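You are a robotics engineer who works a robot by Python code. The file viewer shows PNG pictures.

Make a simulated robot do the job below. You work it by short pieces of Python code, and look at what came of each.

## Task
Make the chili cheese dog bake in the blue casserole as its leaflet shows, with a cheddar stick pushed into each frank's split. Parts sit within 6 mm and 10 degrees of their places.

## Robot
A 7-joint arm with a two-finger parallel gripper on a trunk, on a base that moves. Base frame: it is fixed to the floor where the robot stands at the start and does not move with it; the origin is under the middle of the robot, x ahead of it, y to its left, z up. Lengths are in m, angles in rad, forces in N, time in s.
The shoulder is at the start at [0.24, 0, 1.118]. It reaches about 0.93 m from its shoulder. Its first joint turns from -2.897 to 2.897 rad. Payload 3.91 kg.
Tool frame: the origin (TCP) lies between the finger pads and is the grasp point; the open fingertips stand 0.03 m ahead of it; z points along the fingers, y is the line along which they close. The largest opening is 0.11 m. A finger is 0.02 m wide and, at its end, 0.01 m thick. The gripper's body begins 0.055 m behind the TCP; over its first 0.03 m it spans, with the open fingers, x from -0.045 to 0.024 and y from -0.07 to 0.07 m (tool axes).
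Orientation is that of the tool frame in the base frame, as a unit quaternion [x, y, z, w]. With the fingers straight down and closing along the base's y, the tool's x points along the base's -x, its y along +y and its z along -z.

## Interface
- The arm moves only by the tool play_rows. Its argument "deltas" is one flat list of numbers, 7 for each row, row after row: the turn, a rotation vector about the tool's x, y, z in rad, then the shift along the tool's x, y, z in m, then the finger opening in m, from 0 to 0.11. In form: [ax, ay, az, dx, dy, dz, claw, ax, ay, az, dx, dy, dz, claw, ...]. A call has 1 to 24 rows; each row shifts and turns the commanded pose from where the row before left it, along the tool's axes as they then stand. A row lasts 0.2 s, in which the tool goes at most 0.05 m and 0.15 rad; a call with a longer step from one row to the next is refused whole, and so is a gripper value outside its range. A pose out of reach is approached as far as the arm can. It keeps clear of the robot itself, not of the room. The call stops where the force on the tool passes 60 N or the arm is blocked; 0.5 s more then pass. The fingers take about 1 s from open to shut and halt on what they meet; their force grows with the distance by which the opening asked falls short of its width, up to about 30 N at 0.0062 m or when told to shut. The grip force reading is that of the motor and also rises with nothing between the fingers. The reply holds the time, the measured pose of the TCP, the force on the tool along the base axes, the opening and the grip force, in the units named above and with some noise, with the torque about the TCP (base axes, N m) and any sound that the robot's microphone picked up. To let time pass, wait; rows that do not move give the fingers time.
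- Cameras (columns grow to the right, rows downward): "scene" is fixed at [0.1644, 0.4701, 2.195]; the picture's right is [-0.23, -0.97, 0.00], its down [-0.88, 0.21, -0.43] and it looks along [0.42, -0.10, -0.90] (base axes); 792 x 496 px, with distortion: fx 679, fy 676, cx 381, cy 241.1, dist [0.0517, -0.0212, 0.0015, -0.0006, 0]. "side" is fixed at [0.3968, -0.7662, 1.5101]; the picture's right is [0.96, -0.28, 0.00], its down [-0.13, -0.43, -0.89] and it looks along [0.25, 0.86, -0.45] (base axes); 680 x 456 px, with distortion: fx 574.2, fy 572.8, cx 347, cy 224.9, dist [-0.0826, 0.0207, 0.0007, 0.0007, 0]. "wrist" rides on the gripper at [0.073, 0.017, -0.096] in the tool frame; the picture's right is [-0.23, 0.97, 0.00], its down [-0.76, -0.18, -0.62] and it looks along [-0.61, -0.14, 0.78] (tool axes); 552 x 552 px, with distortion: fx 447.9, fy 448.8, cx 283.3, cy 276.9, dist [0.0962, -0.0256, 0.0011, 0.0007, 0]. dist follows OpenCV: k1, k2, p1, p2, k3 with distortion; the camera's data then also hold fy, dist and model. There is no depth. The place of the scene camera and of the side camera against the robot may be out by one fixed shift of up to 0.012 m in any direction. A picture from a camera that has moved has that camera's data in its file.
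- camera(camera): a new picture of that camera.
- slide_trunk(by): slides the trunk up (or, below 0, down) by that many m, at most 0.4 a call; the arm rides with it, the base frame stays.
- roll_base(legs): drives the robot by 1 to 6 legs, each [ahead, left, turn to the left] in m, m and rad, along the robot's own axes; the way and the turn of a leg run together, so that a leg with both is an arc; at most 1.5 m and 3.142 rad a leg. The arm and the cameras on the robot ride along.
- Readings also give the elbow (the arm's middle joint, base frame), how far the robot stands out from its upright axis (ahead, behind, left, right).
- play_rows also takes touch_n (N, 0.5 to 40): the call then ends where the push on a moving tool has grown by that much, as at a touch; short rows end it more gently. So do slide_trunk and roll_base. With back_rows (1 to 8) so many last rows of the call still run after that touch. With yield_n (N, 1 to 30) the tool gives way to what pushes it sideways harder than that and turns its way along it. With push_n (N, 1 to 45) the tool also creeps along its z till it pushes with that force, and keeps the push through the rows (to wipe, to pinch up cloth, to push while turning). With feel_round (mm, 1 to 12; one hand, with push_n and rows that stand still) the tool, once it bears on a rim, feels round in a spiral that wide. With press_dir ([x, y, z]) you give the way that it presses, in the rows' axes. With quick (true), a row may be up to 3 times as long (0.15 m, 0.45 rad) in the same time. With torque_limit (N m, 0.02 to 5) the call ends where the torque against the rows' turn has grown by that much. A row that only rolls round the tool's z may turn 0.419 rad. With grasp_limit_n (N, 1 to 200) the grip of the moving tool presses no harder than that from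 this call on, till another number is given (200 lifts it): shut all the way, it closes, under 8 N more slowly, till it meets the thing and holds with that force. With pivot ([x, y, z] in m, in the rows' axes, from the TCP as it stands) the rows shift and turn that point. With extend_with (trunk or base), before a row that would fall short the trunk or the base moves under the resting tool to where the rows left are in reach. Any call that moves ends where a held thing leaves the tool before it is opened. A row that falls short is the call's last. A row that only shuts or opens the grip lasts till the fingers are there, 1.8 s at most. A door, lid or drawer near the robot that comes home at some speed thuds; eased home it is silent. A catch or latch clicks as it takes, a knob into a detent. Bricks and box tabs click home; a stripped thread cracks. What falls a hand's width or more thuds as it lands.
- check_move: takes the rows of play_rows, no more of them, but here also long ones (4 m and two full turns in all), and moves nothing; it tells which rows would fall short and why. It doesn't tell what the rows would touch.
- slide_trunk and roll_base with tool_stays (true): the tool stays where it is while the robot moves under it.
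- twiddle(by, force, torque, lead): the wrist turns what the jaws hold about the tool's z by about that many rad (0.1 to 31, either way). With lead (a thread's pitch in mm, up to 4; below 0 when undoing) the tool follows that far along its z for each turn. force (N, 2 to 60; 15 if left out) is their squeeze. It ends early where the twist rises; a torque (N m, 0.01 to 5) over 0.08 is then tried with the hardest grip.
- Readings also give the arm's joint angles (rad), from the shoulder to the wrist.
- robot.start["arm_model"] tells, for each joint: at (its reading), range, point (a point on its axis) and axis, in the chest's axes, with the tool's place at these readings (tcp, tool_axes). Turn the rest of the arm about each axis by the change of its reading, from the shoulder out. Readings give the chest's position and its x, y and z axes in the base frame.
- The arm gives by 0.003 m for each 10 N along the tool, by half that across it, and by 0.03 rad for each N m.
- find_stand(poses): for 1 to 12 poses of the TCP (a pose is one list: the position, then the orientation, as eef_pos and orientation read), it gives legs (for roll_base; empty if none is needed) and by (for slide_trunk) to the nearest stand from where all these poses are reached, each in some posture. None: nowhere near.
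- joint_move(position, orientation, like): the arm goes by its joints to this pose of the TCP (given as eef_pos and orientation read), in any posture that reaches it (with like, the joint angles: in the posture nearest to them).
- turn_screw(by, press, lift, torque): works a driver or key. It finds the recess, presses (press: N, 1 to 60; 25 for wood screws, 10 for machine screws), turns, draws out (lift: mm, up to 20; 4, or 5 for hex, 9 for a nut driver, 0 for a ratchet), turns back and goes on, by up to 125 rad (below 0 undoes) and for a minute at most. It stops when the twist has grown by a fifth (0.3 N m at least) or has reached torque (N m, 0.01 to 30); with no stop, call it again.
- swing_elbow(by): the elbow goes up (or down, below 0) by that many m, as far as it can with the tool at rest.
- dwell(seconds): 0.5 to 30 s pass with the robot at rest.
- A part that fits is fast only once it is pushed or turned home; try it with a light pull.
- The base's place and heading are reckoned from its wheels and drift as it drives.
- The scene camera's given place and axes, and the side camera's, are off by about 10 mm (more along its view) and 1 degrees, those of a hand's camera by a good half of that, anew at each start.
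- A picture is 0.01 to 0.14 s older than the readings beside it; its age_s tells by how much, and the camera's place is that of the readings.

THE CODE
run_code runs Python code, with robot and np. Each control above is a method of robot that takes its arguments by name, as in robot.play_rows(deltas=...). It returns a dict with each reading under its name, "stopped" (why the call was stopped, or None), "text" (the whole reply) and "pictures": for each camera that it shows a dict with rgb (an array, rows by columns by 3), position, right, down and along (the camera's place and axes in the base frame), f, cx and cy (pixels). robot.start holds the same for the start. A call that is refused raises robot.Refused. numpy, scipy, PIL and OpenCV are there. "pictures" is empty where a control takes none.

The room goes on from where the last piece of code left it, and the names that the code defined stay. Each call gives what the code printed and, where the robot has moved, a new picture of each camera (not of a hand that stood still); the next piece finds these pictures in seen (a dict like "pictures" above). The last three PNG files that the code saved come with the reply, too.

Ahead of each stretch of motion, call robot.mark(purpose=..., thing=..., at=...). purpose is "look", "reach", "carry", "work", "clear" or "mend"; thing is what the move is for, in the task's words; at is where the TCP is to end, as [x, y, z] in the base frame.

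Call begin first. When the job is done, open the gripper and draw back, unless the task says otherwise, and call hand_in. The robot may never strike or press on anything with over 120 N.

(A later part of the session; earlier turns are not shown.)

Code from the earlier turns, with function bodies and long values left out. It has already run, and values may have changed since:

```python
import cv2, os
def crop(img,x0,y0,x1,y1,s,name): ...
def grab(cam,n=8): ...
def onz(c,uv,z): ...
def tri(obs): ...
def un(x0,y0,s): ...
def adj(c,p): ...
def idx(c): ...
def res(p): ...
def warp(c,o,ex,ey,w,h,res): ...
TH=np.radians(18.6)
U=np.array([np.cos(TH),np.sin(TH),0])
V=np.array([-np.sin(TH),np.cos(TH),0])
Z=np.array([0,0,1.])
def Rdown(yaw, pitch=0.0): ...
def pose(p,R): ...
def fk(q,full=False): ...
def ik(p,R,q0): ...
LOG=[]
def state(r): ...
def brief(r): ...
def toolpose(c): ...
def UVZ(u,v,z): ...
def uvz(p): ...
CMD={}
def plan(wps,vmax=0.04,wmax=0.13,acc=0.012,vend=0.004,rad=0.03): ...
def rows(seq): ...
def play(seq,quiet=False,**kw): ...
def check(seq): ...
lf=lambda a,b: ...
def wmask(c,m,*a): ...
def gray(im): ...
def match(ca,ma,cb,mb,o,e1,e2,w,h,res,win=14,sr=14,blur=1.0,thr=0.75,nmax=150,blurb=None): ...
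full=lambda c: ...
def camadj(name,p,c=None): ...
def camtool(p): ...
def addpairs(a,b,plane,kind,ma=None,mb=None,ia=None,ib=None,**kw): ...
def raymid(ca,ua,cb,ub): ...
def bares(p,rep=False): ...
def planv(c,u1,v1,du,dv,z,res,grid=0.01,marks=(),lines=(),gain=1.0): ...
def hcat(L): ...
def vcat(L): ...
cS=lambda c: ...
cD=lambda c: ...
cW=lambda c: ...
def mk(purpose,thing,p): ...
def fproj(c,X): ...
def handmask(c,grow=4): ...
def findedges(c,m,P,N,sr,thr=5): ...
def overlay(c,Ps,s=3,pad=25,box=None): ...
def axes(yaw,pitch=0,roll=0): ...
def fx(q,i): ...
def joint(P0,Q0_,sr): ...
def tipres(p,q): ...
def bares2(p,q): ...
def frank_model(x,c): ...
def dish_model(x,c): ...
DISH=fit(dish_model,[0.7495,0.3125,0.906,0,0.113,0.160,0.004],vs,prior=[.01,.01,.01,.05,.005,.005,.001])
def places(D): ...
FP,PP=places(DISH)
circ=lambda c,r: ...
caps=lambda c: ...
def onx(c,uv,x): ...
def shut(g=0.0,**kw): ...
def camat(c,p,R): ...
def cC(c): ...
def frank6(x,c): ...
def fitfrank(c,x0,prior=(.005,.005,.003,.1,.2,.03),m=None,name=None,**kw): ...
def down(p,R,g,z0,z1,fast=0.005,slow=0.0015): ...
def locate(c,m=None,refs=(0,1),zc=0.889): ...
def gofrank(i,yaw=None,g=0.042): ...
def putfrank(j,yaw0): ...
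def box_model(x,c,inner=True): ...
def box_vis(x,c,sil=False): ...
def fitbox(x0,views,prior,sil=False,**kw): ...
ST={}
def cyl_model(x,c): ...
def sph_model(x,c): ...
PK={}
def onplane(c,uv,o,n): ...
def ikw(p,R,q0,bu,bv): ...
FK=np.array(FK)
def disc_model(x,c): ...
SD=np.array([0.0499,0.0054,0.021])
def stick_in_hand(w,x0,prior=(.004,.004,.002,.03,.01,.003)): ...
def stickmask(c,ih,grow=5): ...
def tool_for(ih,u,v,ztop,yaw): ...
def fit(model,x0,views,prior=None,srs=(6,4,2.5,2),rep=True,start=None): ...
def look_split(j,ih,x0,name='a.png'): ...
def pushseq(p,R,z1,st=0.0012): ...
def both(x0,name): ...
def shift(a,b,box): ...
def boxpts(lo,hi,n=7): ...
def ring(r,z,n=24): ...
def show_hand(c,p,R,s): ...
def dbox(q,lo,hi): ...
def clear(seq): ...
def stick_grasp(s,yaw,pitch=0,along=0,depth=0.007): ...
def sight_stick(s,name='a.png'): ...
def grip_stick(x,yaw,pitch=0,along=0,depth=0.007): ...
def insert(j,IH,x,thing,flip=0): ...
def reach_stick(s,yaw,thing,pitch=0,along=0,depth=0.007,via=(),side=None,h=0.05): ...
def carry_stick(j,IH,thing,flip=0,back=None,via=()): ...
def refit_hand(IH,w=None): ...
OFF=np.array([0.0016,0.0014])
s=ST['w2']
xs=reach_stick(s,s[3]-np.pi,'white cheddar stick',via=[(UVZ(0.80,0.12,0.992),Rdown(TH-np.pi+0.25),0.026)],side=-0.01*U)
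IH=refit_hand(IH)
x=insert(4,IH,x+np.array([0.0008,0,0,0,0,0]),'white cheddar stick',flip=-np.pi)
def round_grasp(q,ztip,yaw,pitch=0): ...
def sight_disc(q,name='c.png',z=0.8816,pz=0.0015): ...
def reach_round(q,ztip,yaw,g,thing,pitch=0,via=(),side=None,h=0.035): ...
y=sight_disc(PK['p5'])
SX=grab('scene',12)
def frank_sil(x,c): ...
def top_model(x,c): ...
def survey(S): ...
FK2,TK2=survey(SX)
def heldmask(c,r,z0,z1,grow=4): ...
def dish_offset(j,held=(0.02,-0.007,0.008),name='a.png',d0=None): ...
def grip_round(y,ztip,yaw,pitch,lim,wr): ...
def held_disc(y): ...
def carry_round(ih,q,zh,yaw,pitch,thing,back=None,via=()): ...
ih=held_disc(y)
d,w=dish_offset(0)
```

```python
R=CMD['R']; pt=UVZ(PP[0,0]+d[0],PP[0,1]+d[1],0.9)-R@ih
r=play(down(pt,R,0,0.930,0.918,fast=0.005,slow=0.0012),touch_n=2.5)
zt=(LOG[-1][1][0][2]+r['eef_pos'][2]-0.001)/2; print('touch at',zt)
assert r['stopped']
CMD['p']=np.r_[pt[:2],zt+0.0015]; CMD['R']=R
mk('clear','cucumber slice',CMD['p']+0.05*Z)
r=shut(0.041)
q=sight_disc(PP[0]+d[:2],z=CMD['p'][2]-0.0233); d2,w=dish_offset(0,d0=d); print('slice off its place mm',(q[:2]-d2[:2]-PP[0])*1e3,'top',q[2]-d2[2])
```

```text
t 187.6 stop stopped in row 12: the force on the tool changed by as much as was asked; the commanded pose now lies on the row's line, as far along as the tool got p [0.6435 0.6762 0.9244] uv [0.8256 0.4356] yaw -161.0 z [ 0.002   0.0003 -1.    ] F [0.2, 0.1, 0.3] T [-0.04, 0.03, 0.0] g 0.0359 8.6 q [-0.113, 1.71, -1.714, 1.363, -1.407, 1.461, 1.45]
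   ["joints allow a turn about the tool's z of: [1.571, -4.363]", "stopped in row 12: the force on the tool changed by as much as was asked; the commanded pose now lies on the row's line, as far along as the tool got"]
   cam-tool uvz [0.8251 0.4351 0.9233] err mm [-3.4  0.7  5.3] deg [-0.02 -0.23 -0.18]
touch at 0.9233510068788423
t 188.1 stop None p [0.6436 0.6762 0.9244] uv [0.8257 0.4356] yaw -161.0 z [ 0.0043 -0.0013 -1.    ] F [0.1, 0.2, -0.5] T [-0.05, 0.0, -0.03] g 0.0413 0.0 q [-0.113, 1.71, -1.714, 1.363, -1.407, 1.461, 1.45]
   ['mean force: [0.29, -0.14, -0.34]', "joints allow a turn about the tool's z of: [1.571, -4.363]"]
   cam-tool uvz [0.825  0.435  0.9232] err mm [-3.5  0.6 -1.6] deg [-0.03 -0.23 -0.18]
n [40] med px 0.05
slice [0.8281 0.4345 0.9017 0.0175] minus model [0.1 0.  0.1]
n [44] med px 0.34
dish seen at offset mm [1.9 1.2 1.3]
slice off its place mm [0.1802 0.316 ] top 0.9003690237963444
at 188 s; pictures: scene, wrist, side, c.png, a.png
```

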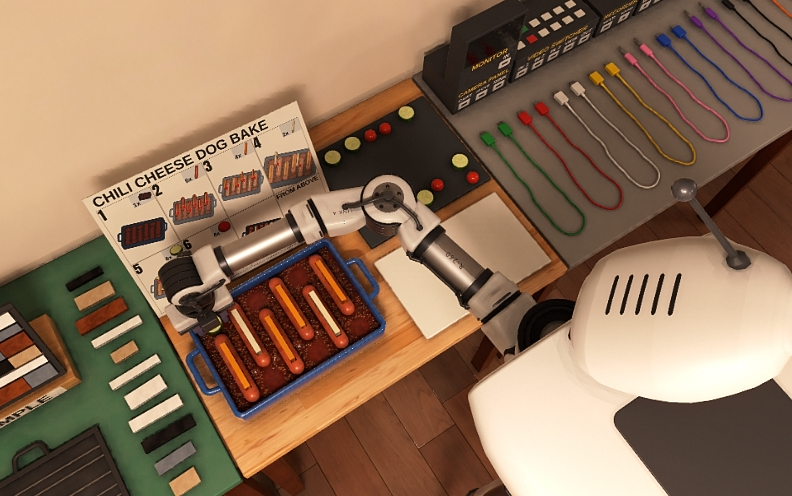

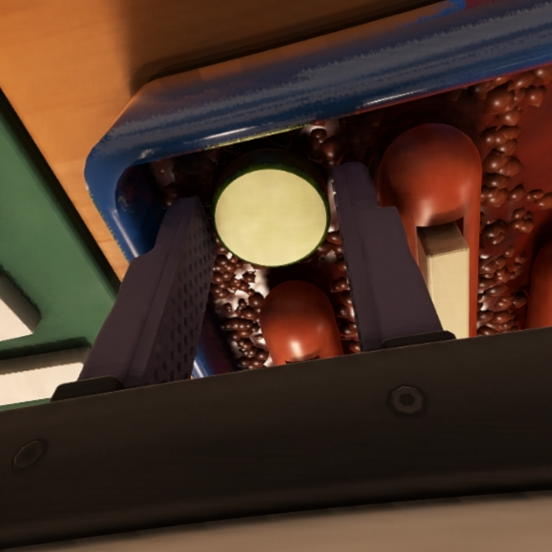

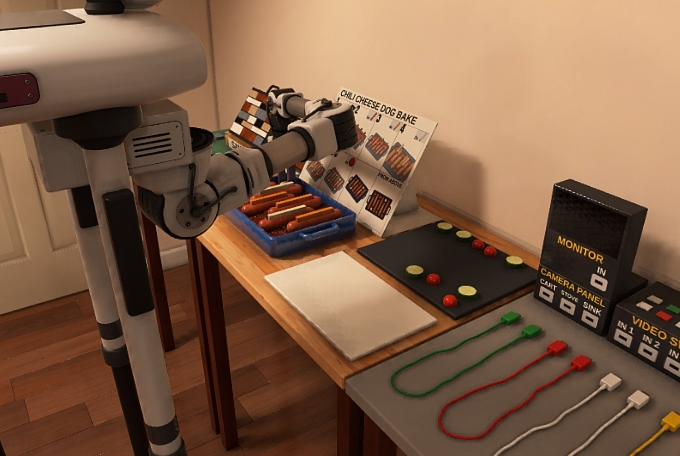

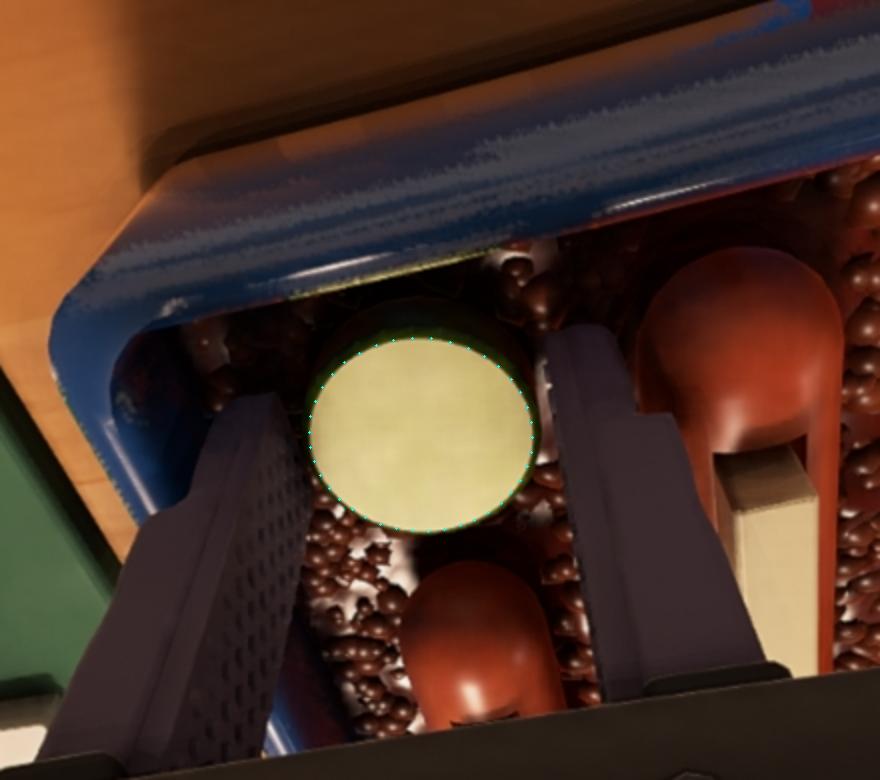

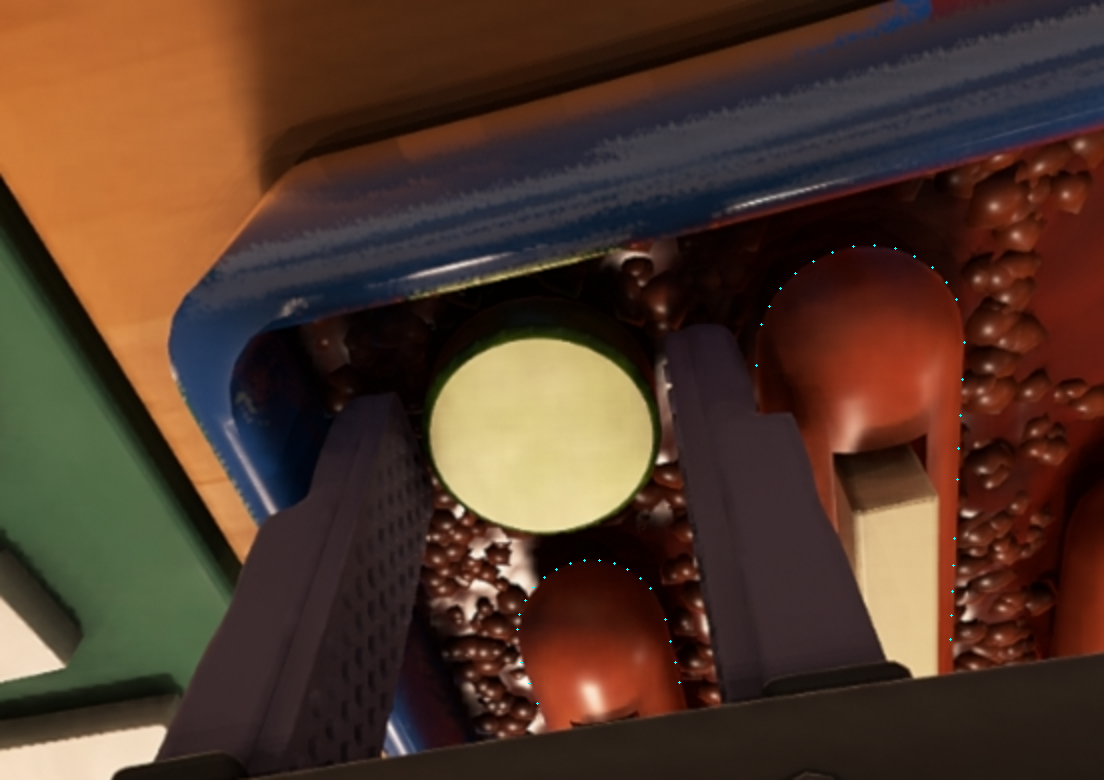

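```python
def reach_round(q,ztip,yaw,g,thing,pitch=0,via=(),side=None,h=0.035):
    pg,Rg=round_grasp(q,ztip,yaw,pitch); hv=pg-h*Rg[:,2]; mk('reach',thing,pg)
    up=CMD['p'].copy(); up[2]=0.997; mid=hv+0.035*Z+(0 if side is None else side)
    seq=plan([(up,CMD['R'],CMD['g'])]+list(via)+[(mid,Rg,g),(hv,Rg,g)],rad=0.033); cl=clear(seq+[(pg,Rg)]); print(len(seq),cl); assert min(v[0] for v in cl.values())>0.012
    r=play(seq+[seq[-1]]); assert not r['stopped']
def set_slice(j,ih,d,dv=0.0):
    R=CMD['R']; pt=UVZ(PP[j,0]+d[0],PP[j,1]+d[1]+dv,0.9003+d[2]*0.7-0.0002)-R@ih
    p1=pt.copy(); p1[2]=CMD['p'][2]-0.008
    r=play(plan([(p1,R,0),(pt,R,0)],acc=0.003,vmax=0.005,vend=0.0012),touch_n=5); assert not r['stopped']
    mk('clear','cucumber slice',CMD['p']+0.05*Z); r=shut(0.041,quiet=True)
    o=uvz(CMD['p']+R@ih); q=sight_disc(o,z=o[2]); d2,w=dish_offset(j,d0=d); print('slice off its place mm',(q[:2]-d2[:2]-PP[j])*1e3,'top',q[2]-d2[2])
yw=np.radians(-225)
reach_round(PK['p6'],0.875,yw,0.048,'cucumber slice',via=[(UVZ(0.81,0.15,0.995),Rdown(TH+np.radians(-205)),0.048)])
y=sight_disc(PK['p6']); assert np.abs(y[:2]-PK['p6'][:2]).max()<0.004
grip_round(y,y[2]-0.0068,yw,0,8,(0.034,0.040)); ih=held_disc(y)
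carry_round(ih,PP[1],0.932,-np.pi+DISH[3],0,'cucumber slice')
d,w=dish_offset(1)
```

```text
20 {'monitor': (0.142, 'cam'), 'leaflet': (0.056, 'cam'), 'wall': (0.211, 'cam')}
t 192.9 stop None p [0.8269 0.1913 0.9382] uv [ 0.8447 -0.0824] yaw 153.76 z [ 0.0024  0.0015 -1.    ] F [0.4, 0.1, -0.6] T [-0.01, -0.04, 0.02] g 0.0487 0.0 q [1.187, 1.777, -1.641, 1.972, -1.408, 1.426, 1.55]
   ["joints allow a turn about the tool's z of: [1.571, -4.538]"]
   cam-tool uvz [ 0.8447 -0.0837  0.9374] err mm [-1.8  1.  -2.6] deg [ 0.01 -0.18  0.09]
n [40] med px 0.06
slice [ 0.8458 -0.0844  0.883   0.0176] minus model [-0.6  0.3  1.4]
grip 0.0359 6.8 [1.0, -0.3, 0.1]
n [40] med px 0.06
slice [ 0.8459 -0.0843  0.8827  0.0175] minus model [ 0.1  0.1 -0.3]
in hand [-0.     -0.0001  0.0235]
20 {'monitor': (0.143, 'cam'), 'leaflet': (0.126, 'body'), 'wall': (0.225, 'cam')}
t 200.3 stop None p [0.5091 0.5783 0.9546] uv [0.667  0.3857] yaw -161.0 z [ 0.002   0.0003 -1.    ] F [0.6, -0.1, -0.6] T [-0.01, -0.04, 0.01] g 0.0359 6.6 q [0.019, 1.848, -1.653, 1.943, -1.344, 1.398, 1.885]
   ["joints allow a turn about the tool's z of: [1.222, -4.887]"]
   cam-tool uvz [0.6672 0.3835 0.9523] err mm [-2.9 -1.5 -3.1] deg [ 0.04 -0.29 -0.01]
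n [64] med px 0.37
dish seen at offset mm [0.8 1.7 2.8]
at 200 s; pictures: scene, wrist, side, c.png, a.png
```

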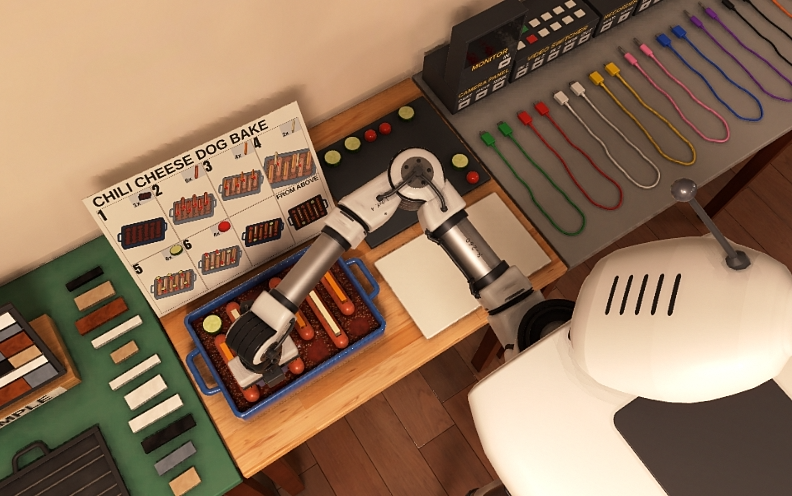

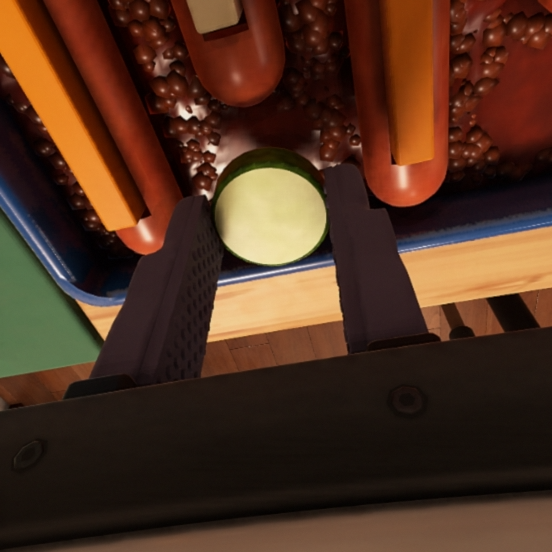

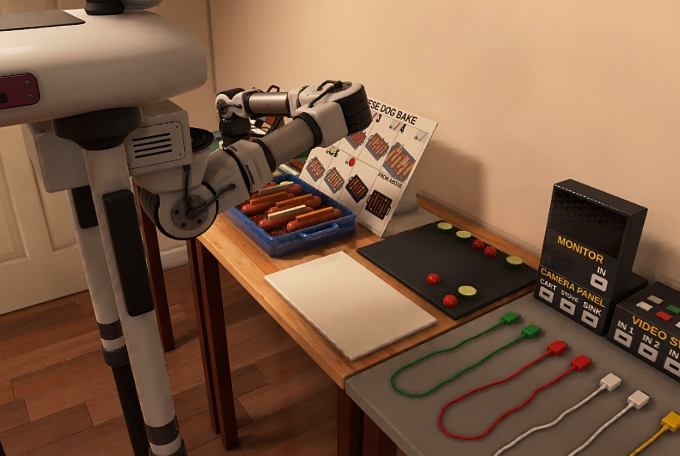

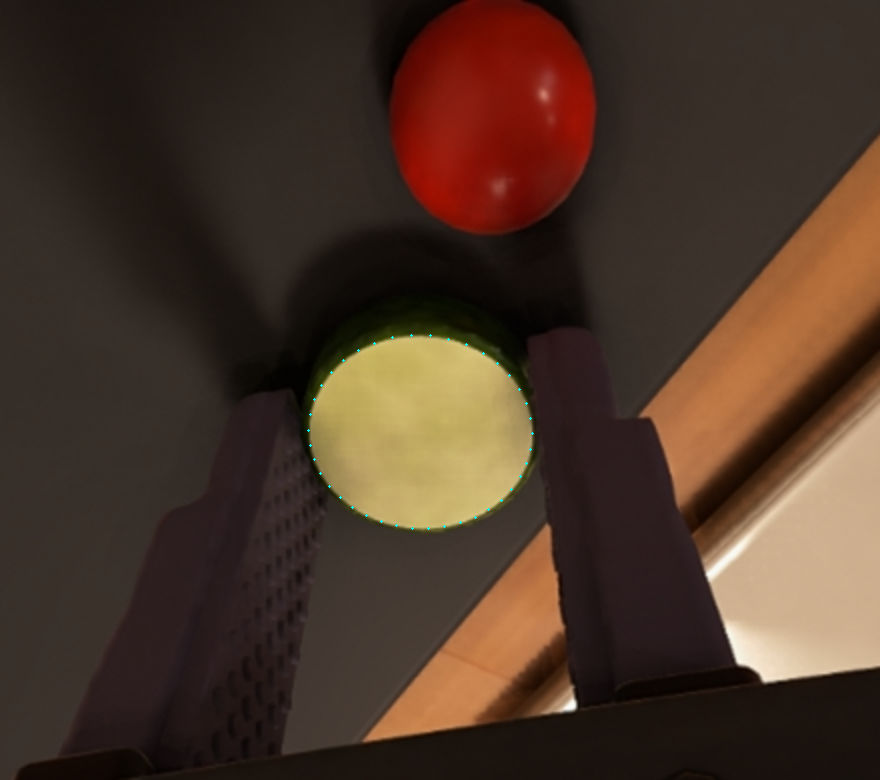

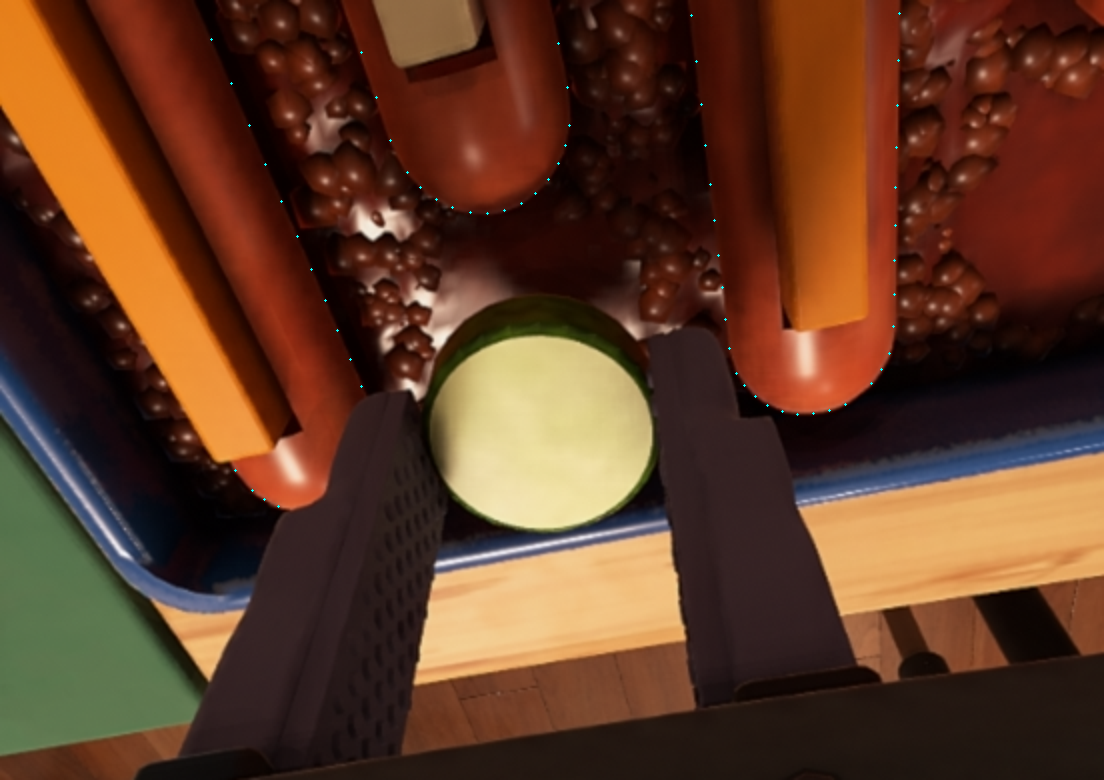

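```python
set_slice(1,ih,d,0.0006)
yw=-np.pi
reach_round(PK['p4'],0.876,yw,0.05,'cucumber slice')
y=sight_disc(PK['p4']); assert np.abs(y[:2]-PK['p4'][:2]).max()<0.004
grip_round(y,y[2]-0.0068,yw,0,8,(0.034,0.040)); ih=held_disc(y)
carry_round(ih,PP[2],0.933,-np.pi+DISH[3],0,'cucumber slice',via=[(UVZ(0.82,0.10,0.994),Rdown(TH-np.pi),0)])
d,w=dish_offset(2,d0=np.r_[OFF,0.002])
```

```text
t 202.2 stop None p [0.5082 0.5795 0.9248] uv [0.6665 0.3871] yaw -161.0 z [ 0.002   0.0003 -1.    ] F [0.0, 0.1, 2.9] T [-0.02, -0.01, 0.0] g 0.0359 6.4 q [0.003, 1.813, -1.707, 1.946, -1.395, 1.36, 1.899]
   ["joints allow a turn about the tool's z of: [1.222, -4.887]"]
   cam-tool uvz [0.6668 0.3854 0.9241] err mm [-2.5 -0.5 -1.4] deg [ 0.01 -0.32 -0.08]
n [40] med px 0.05
slice [0.6693 0.3861 0.9032 0.0175] minus model [0.1 0.1 1.2]
n [55] med px 0.4
dish seen at offset mm [0.9 1.2 2.9]
slice off its place mm [-0.1093  1.1542] top 0.90029471730769
23 {'monitor': (0.037, 'cam'), 'leaflet': (0.118, 'cam'), 'wall': (0.158, 'cam')}
t 208.1 stop None p [0.8976 0.0893 0.9393] uv [ 0.8792 -0.2017] yaw -161.36 z [ 0.0003 -0.002  -1.    ] F [-0.1, -0.7, -0.3] T [0.02, -0.01, -0.01] g 0.0502 0.0 q [1.267, 1.679, -1.6, 1.707, -1.468, 1.529, 0.436]
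   ["joints allow a turn about the tool's z of: [2.618, -3.316]"]
   cam-tool uvz [ 0.8809 -0.2021  0.9378] err mm [-1.1  1.  -3.2] deg [-0.01  0.05  0.09]
n [40] med px 0.08
slice [ 0.8819 -0.2012  0.884   0.0176] minus model [-0.1  1.8  2.4]
grip 0.0364 6.9 [-0.4, -0.6, 0.5]
n [34] med px 0.06
slice [ 0.8814 -0.2011  0.8847  0.0175] minus model [-0.5  0.1  0.6]
in hand [-0.0005 -0.0001  0.0226]
21 {'monitor': (0.038, 'cam'), 'leaflet': (0.064, 'cam'), 'wall': (0.158, 'cam')}
t 215.8 stop None p [0.6743 0.5853 0.9548] uv [0.8258 0.3397] yaw -161.0 z [-0.0003  0.002  -1.    ] F [0.4, 1.4, 0.2] T [0.01, -0.01, -0.01] g 0.0364 7.1 q [0.161, 1.778, -1.663, 1.641, -1.368, 1.463, 1.45]
   ["joints allow a turn about the tool's z of: [1.571, -4.363]"]
   cam-tool uvz [0.827  0.3374 0.9534] err mm [-1.9 -0.9 -2.1] deg [ 0.23  0.06 -0.01]
n [72] med px 0.44
dish seen at offset mm [1.2 0.6 3.2]
at 216 s; pictures: scene, wrist, side, c.png, a.png
```

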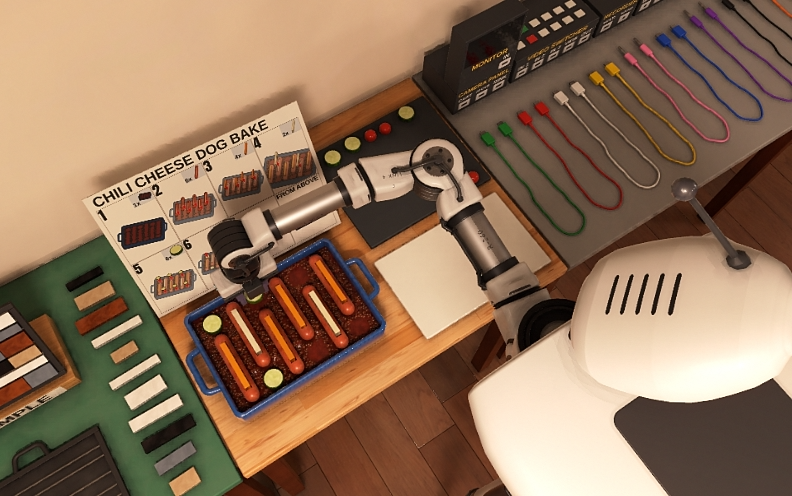

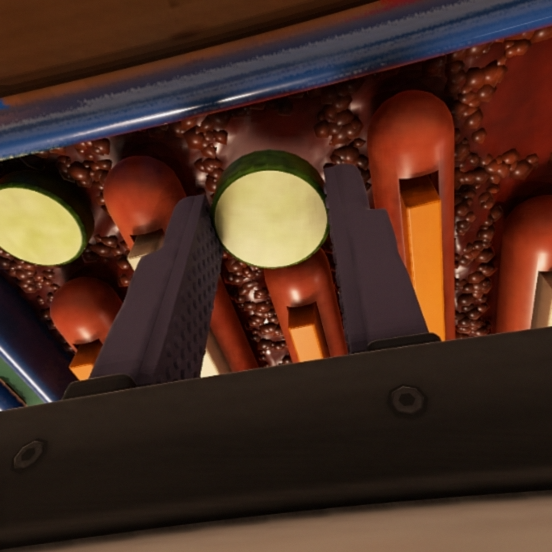

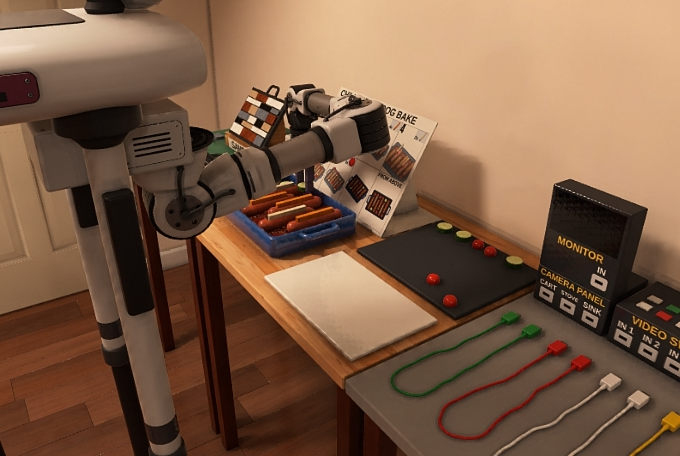

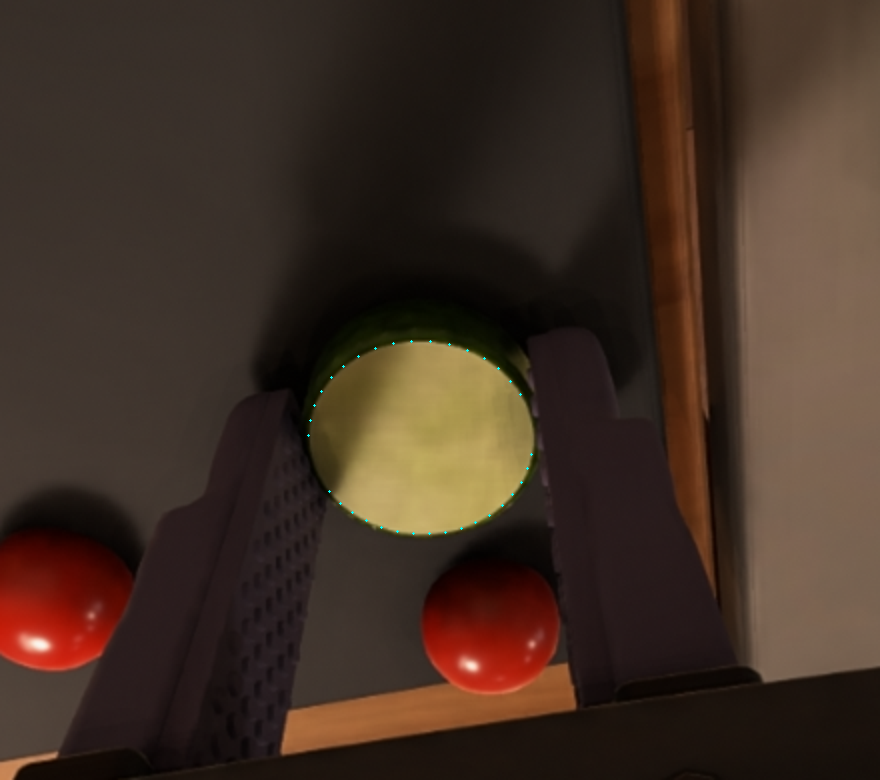

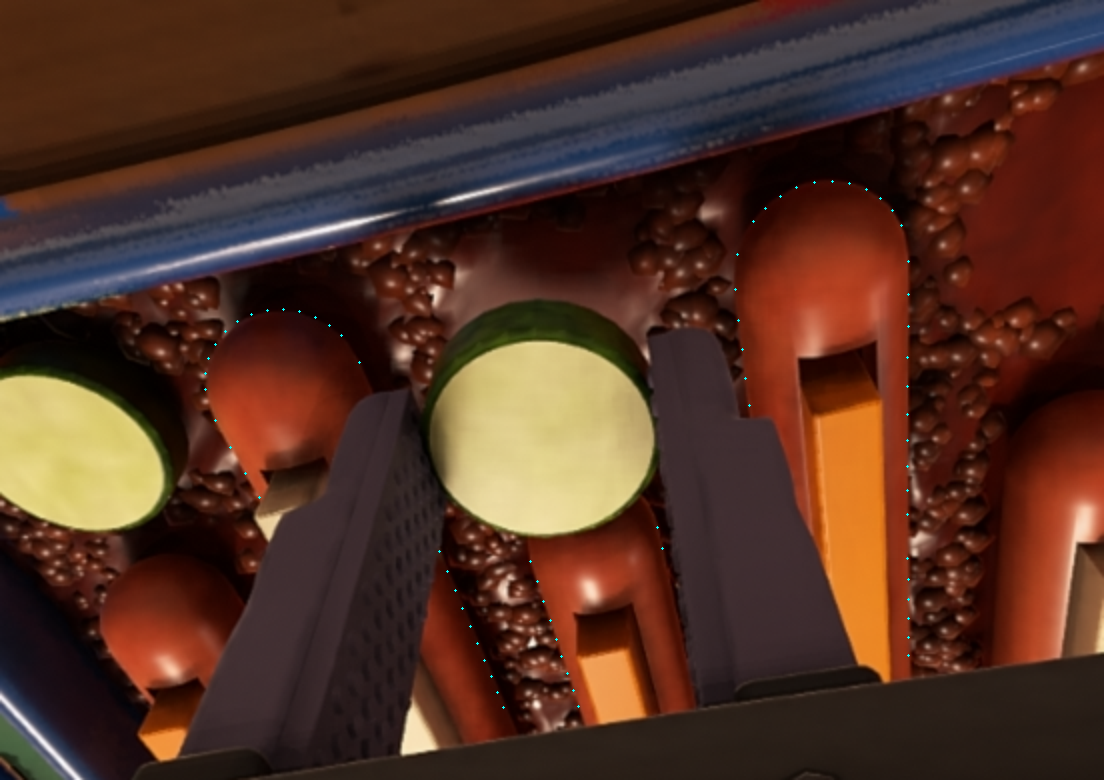

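```python
CMD['p']=CMD['p']-0.002*Z; d=d-[0,0,0.002]
set_slice(2,ih,d,0.0)
yw=np.radians(-95)
reach_round(PK['p3'],0.875,yw,0.05,'cucumber slice',via=[(UVZ(0.84,0.0,0.995),Rdown(TH+np.radians(-125)),0.05)],side=-0.015*U)
y=sight_disc(PK['p3'])
```

```text
t 217.7 stop None p [0.674  0.5844 0.9243] uv [0.8252 0.3389] yaw -161.0 z [-0.0003  0.002  -1.    ] F [0.6, 0.2, -0.6] T [-0.01, 0.02, -0.02] g 0.0364 7.2 q [0.159, 1.742, -1.705, 1.651, -1.408, 1.422, 1.459]
   ["joints allow a turn about the tool's z of: [1.571, -4.363]"]
   cam-tool uvz [0.8251 0.3371 0.9221] err mm [-3.5 -0.3 -1.4] deg [ 0.2  -0.03 -0.04]
n [40] med px 0.1
slice [0.8283 0.3376 0.9009 0.0175] minus model [ 0.2 -0.  -0. ]
n [64] med px 0.29
dish seen at offset mm [1.6 1.2 0.8]
slice off its place mm [-0.1848 -0.6002] top 0.9001258110930477
22 {'monitor': (0.039, 'wrist'), 'leaflet': (0.053, 'cam'), 'wall': (0.023, 'body')}
t 223.2 stop None p [1.0532 0.1734 0.9411] uv [ 1.0535 -0.1716] yaw -76.6 z [ 0.0007 -0.0056 -1.    ] F [0.2, 0.1, 0.2] T [-0.01, -0.01, 0.01] g 0.0502 0.1 q [0.714, 1.62, -1.574, 0.892, -1.536, 1.599, -1.3]
   ["joints allow a turn about the tool's z of: [4.189, -1.571]"]
   cam-tool uvz [ 1.0529 -0.1737  0.9392] err mm [-1.8 -0.3 -0.8] deg [-0.25  0.03 -0.23]
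n [40] med px 0.05
slice [ 1.054  -0.1724  0.8817  0.0175] minus model [-0.7  0.9  0.1]
at 223 s; pictures: scene, wrist, side, a.png, c.png
```

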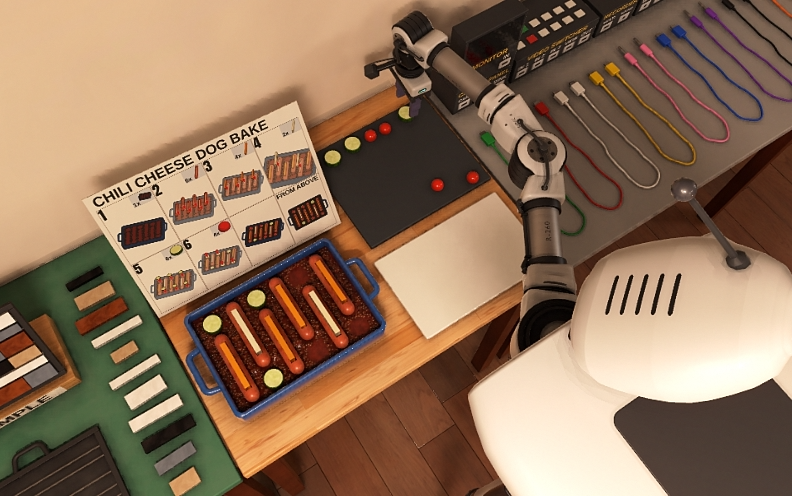

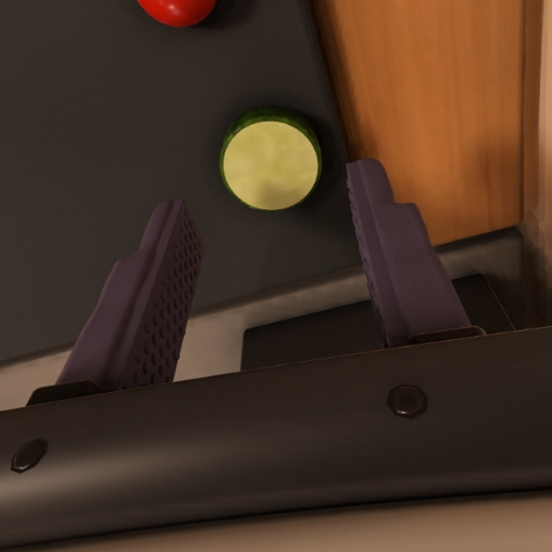

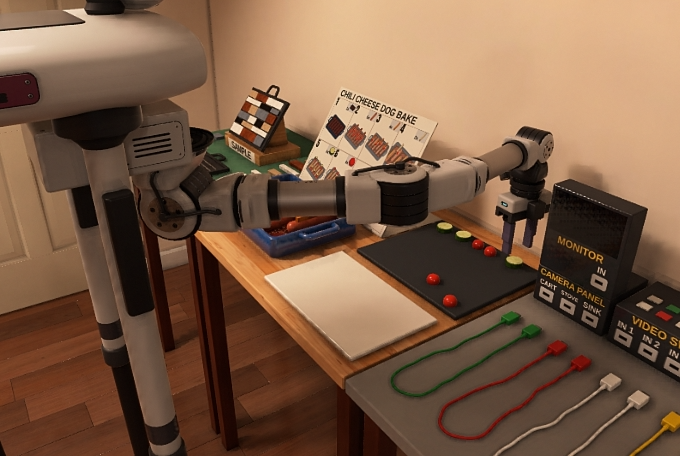

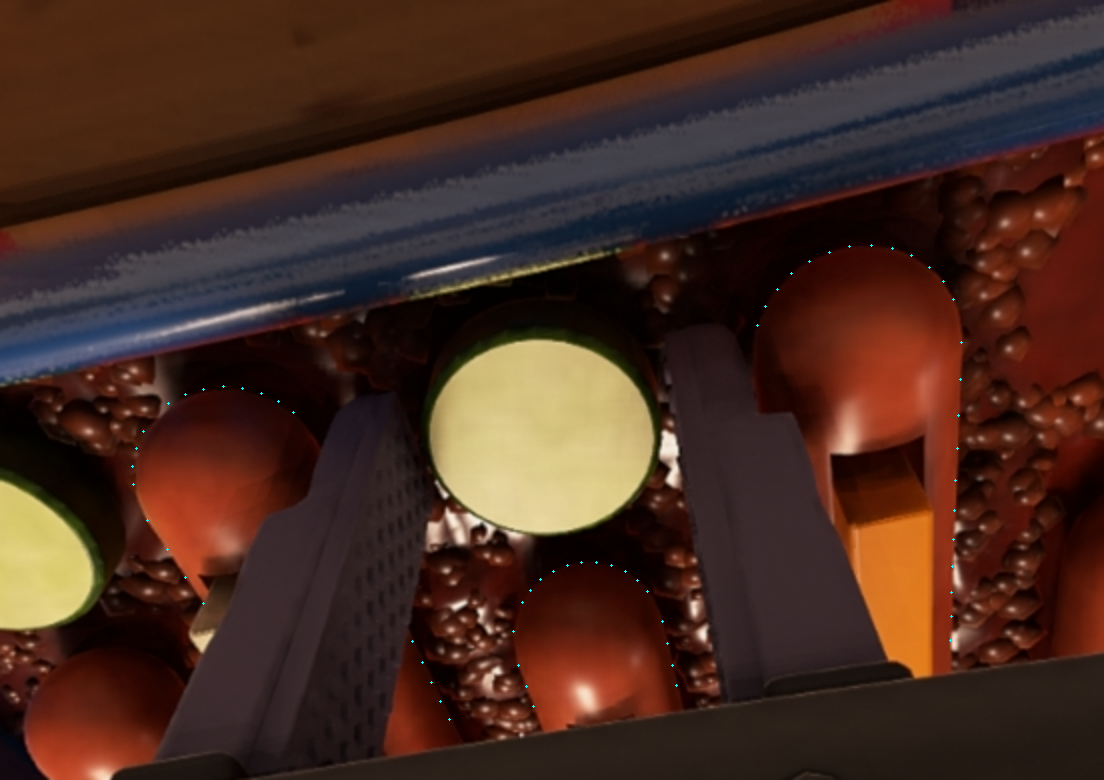

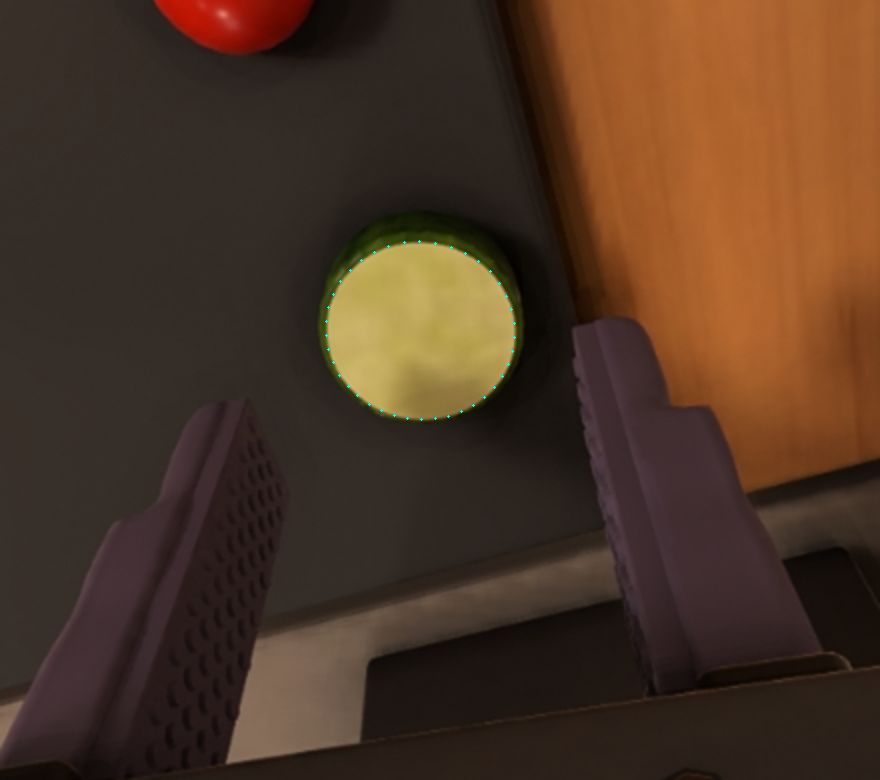

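```python
grip_round(y,y[2]-0.0068,yw,0,8,(0.034,0.040)); ih=held_disc(y)
carry_round(ih,PP[3],0.931,-np.pi+DISH[3],0,'cucumber slice',back=UVZ(-0.015,0,0.08),via=[(UVZ(0.86,-0.02,0.992),Rdown(TH+np.radians(-128)),0)])
d,w=dish_offset(3); assert np.abs(d[:2]-OFF).max()<0.003
set_slice(3,ih,d,0.0004)
yw=np.radians(-265)
reach_round(PK['p2'],0.875,yw,0.05,'cucumber slice',via=[(UVZ(0.87,0.01,0.995),Rdown(TH+np.radians(-245)),0.05)],side=-0.015*U-0.008*V)
y=sight_disc(PK['p2'])
```

```text
grip 0.0359 7.8 [0.0, -0.3, 0.1]
n [37] med px 0.1
slice [ 1.0538 -0.1721  0.8818  0.0175] minus model [-0.2  0.3  0.1]
in hand [ 0.0003 -0.0002  0.0231]
22 {'monitor': (0.04, 'wrist'), 'leaflet': (0.08, 'cam'), 'wall': (0.026, 'body')}
t 231.3 stop None p [0.5409 0.4882 0.9543] uv [0.6684 0.2902] yaw -160.77 z [ 0.001  -0.0059 -1.    ] F [-0.7, 0.4, 0.4] T [0.02, 0.01, -0.03] g 0.0359 8.0 q [0.295, 1.868, -1.607, 2.187, -1.342, 1.374, 1.848]
   ["joints allow a turn about the tool's z of: [1.222, -4.887]"]
   cam-tool uvz [0.669  0.2891 0.9533] err mm [-1.6  0.2 -0.8] deg [-0.18  0.1   0.22]
n [60] med px 0.33
dish seen at offset mm [0.5 0.6 0.8]
t 233.2 stop None p [0.5394 0.4881 0.9234] uv [0.6669 0.2906] yaw -160.77 z [ 0.001  -0.0059 -1.    ] F [1.5, 0.9, -0.3] T [0.03, 0.03, 0.0] g 0.0359 7.2 q [0.279, 1.836, -1.681, 2.197, -1.412, 1.333, 1.871]
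   ["joints allow a turn about the tool's z of: [1.222, -4.887]"]
   cam-tool uvz [0.6675 0.2887 0.9226] err mm [-2.   0.2 -1.2] deg [-0.2   0.16  0.2 ]
n [40] med px 0.08
slice [0.6702 0.2886 0.901  0.0175] minus model [ 0.4 -0.1  0.4]
n [53] med px 0.25
dish seen at offset mm [0.7 1.  1. ]
slice off its place mm [ 0.2257 -0.0578] top 0.9000596644415423
20 {'monitor': (0.14, 'cam'), 'leaflet': (0.044, 'body'), 'wall': (0.03, 'body')}
t 238.5 stop None p [0.999  0.3131 0.9393] uv [ 1.0467 -0.0219] yaw 113.99 z [ 0.0023 -0.0039 -1.    ] F [0.2, 0.2, 0.9] T [-0.01, 0.03, 0.0] g 0.0504 0.1 q [0.59, 1.737, -1.765, 1.11, -1.342, 1.475, 1.972]
   ["joints allow a turn about the tool's z of: [1.047, -4.887]"]
   cam-tool uvz [ 1.0461 -0.0234  0.9382] err mm [-2.3 -0.  -1.8] deg [-0.34 -0.1   0.29]
n [40] med px 0.05
slice [ 1.0487 -0.0222  0.8827  0.0175] minus model [0.3 1.2 1.1]
at 239 s; pictures: scene, wrist, side, a.png, c.png
```

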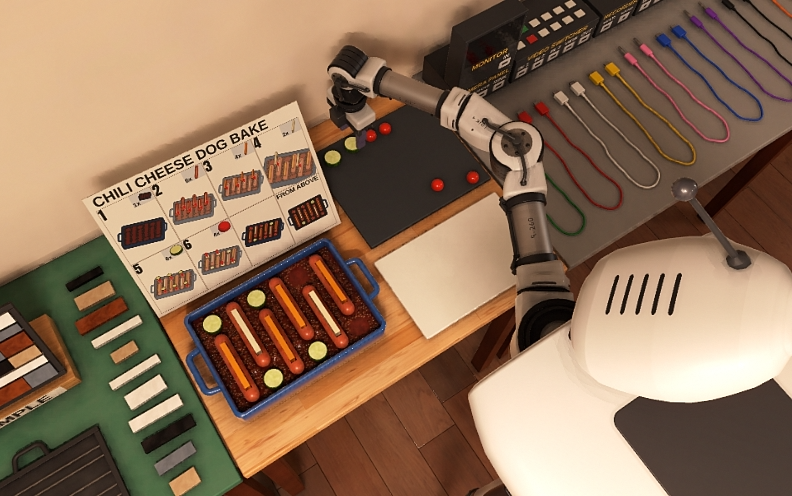

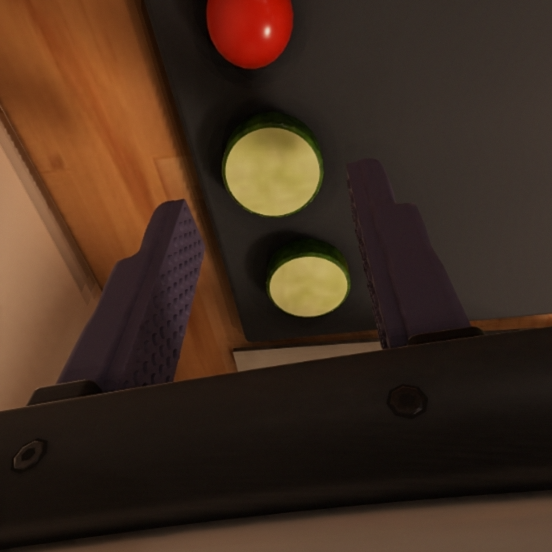

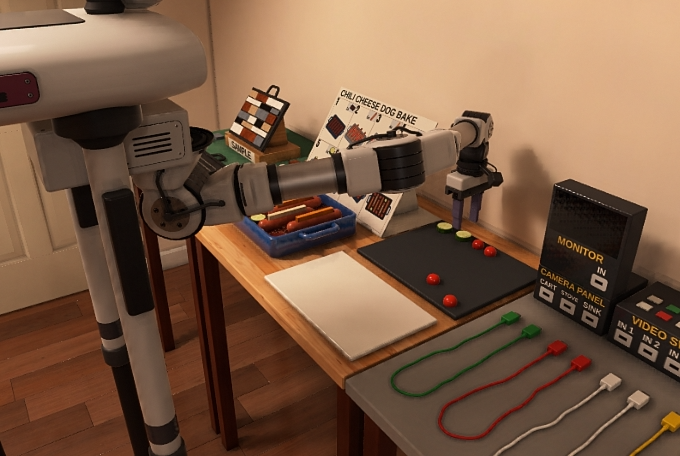

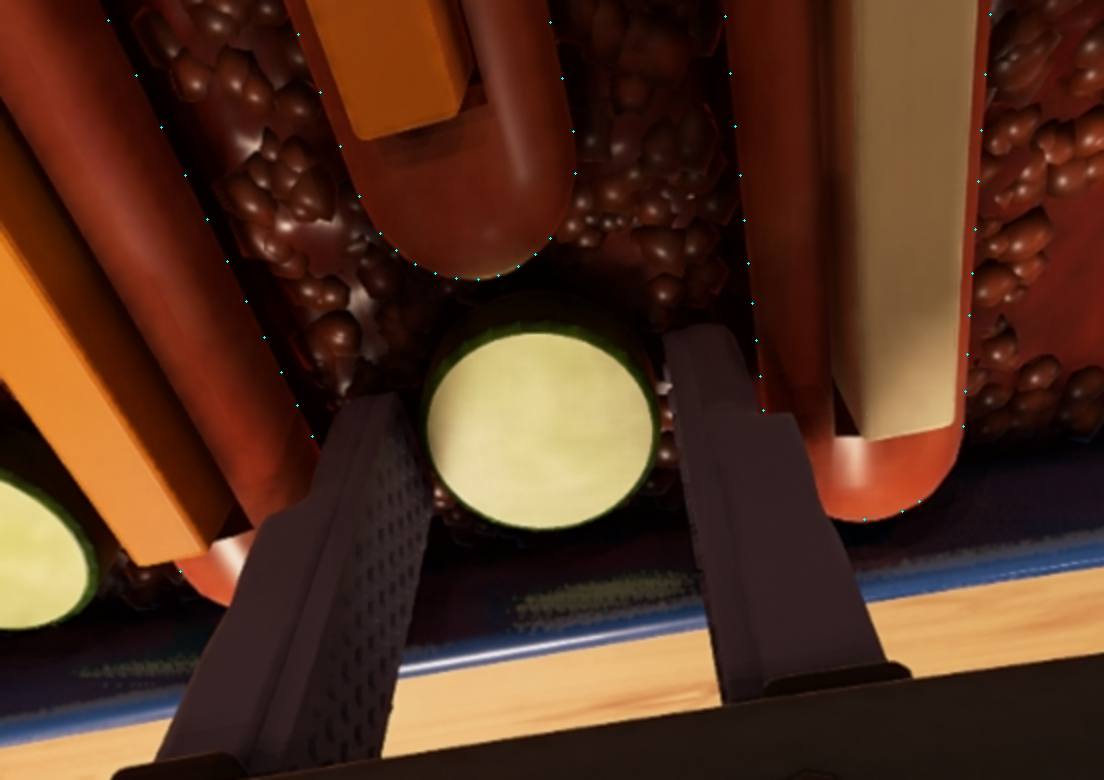

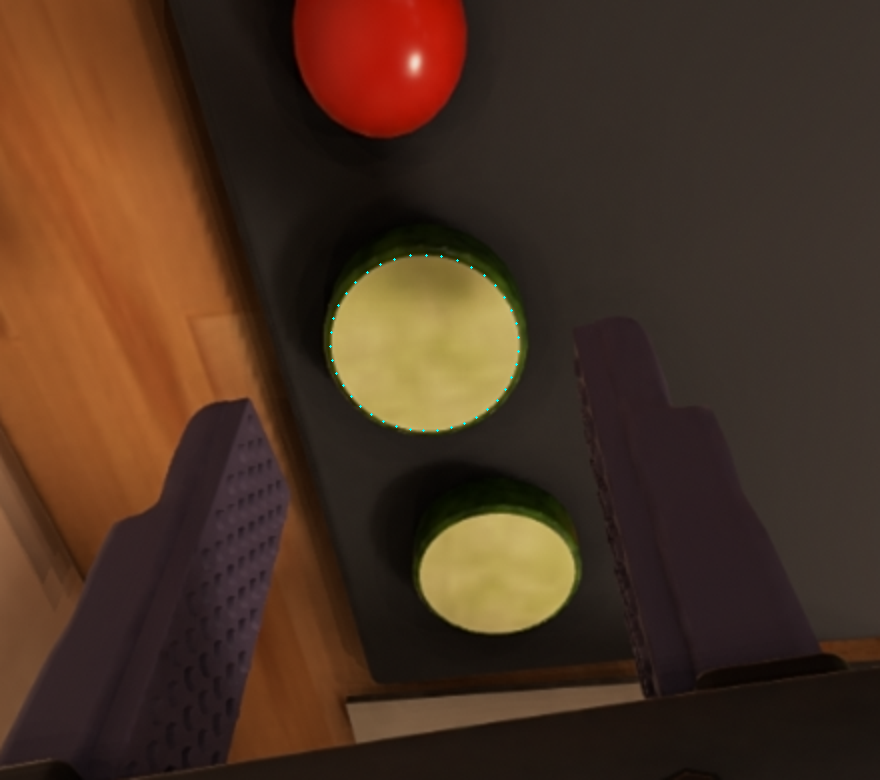

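```python
def set_slice(j,ih,d,dv=0.0,g=0.041):
    R=CMD['R']; pt=UVZ(PP[j,0]+d[0],PP[j,1]+d[1]+dv,0.9002+d[2]*0.8-0.0001)-R@ih
    p1=pt.copy(); p1[2]=CMD['p'][2]-0.008
    r=play(plan([(p1,R,0),(pt,R,0)],acc=0.003,vmax=0.005,vend=0.0012),touch_n=5); assert not r['stopped']
    mk('clear','cucumber slice',CMD['p']+0.05*Z); r=shut(g,quiet=True)
    o=uvz(CMD['p']+R@ih); q=sight_disc(o,z=o[2]); d2,w=dish_offset(j,d0=d); print('slice off its place mm',(q[:2]-d2[:2]-PP[j])*1e3,'top',q[2]-d2[2])
grip_round(y,y[2]-0.0068,yw,0,8,(0.034,0.040)); ih=held_disc(y)
carry_round(ih,PP[4]+[0,0.001],0.931,-np.pi+DISH[3],0,'cucumber slice',back=UVZ(-0.015,-0.008,0.08),via=[(UVZ(0.86,0.02,0.992),Rdown(TH+np.radians(-228)),0)])
d,w=dish_offset(4); assert np.abs(d[:2]-OFF).max()<0.003
set_slice(4,ih,d,0.0015,0.040)
yw=np.radians(-270); pt_=np.radians(11)
pg,Rg=round_grasp(PK['p1'],0.875,yw,pt_); print(clear([(pg,Rg)]),clear([(pg-0.035*Rg[:,2],Rg)]),Rg[:,2]@V)
```

```text
grip 0.036 6.7 [1.1, 0.4, -0.8]
n [35] med px 0.06
slice [ 1.0489 -0.0226  0.8822  0.0175] minus model [ 0.2 -0.4 -0.6]
in hand [ 0.0004 -0.0002  0.0238]
19 {'monitor': (0.141, 'cam'), 'leaflet': (0.039, 'body'), 'wall': (0.031, 'body')}
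t 245.5 stop None p [0.7063 0.4965 0.9563] uv [0.8278 0.2453] yaw -161.0 z [ 0.002   0.0003 -1.    ] F [0.2, 0.1, 0.5] T [0.01, -0.01, -0.01] g 0.036 7.2 q [0.417, 1.78, -1.625, 1.841, -1.386, 1.466, 1.403]
   ["joints allow a turn about the tool's z of: [1.745, -4.363]"]
   cam-tool uvz [0.8267 0.2444 0.9539] err mm [-2.2  1.2 -0.9] deg [-0.06 -0.17 -0.2 ]
n [69] med px 0.45
dish seen at offset mm [ 0.2 -0.1  0.6]
t 247.5 stop None p [0.7049 0.4936 0.9268] uv [0.8255 0.243 ] yaw -161.13 z [ 0.002   0.0003 -1.    ] F [-0.9, 0.3, -0.2] T [0.01, 0.0, 0.01] g 0.036 7.0 q [0.419, 1.745, -1.674, 1.859, -1.433, 1.424, 1.415]
   ["joints allow a turn about the tool's z of: [1.745, -4.363]"]
   cam-tool uvz [0.8252 0.2432 0.9259] err mm [-2.4  1.   1.5] deg [-0.07 -0.08 -0.1 ]
n [40] med px 0.03
slice [0.8279 0.2423 0.9001 0.0175] minus model [ 0.  -0.1 -0.5]
n [66] med px 0.4
dish seen at offset mm [ 1.2  1.1 -0.1]
slice off its place mm [-0.9319  0.2577] top 0.9002220595572116
{'monitor': (0.177, 'cam'), 'leaflet': (0.038, 'body'), 'wall': (0.039, 'body')} {'monitor': (0.171, 'cam'), 'leaflet': (0.042, 'body'), 'wall': (0.039, 'body')} 0.19080899537654475
at 248 s; pictures: scene, wrist, side, c.png, a.png
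```

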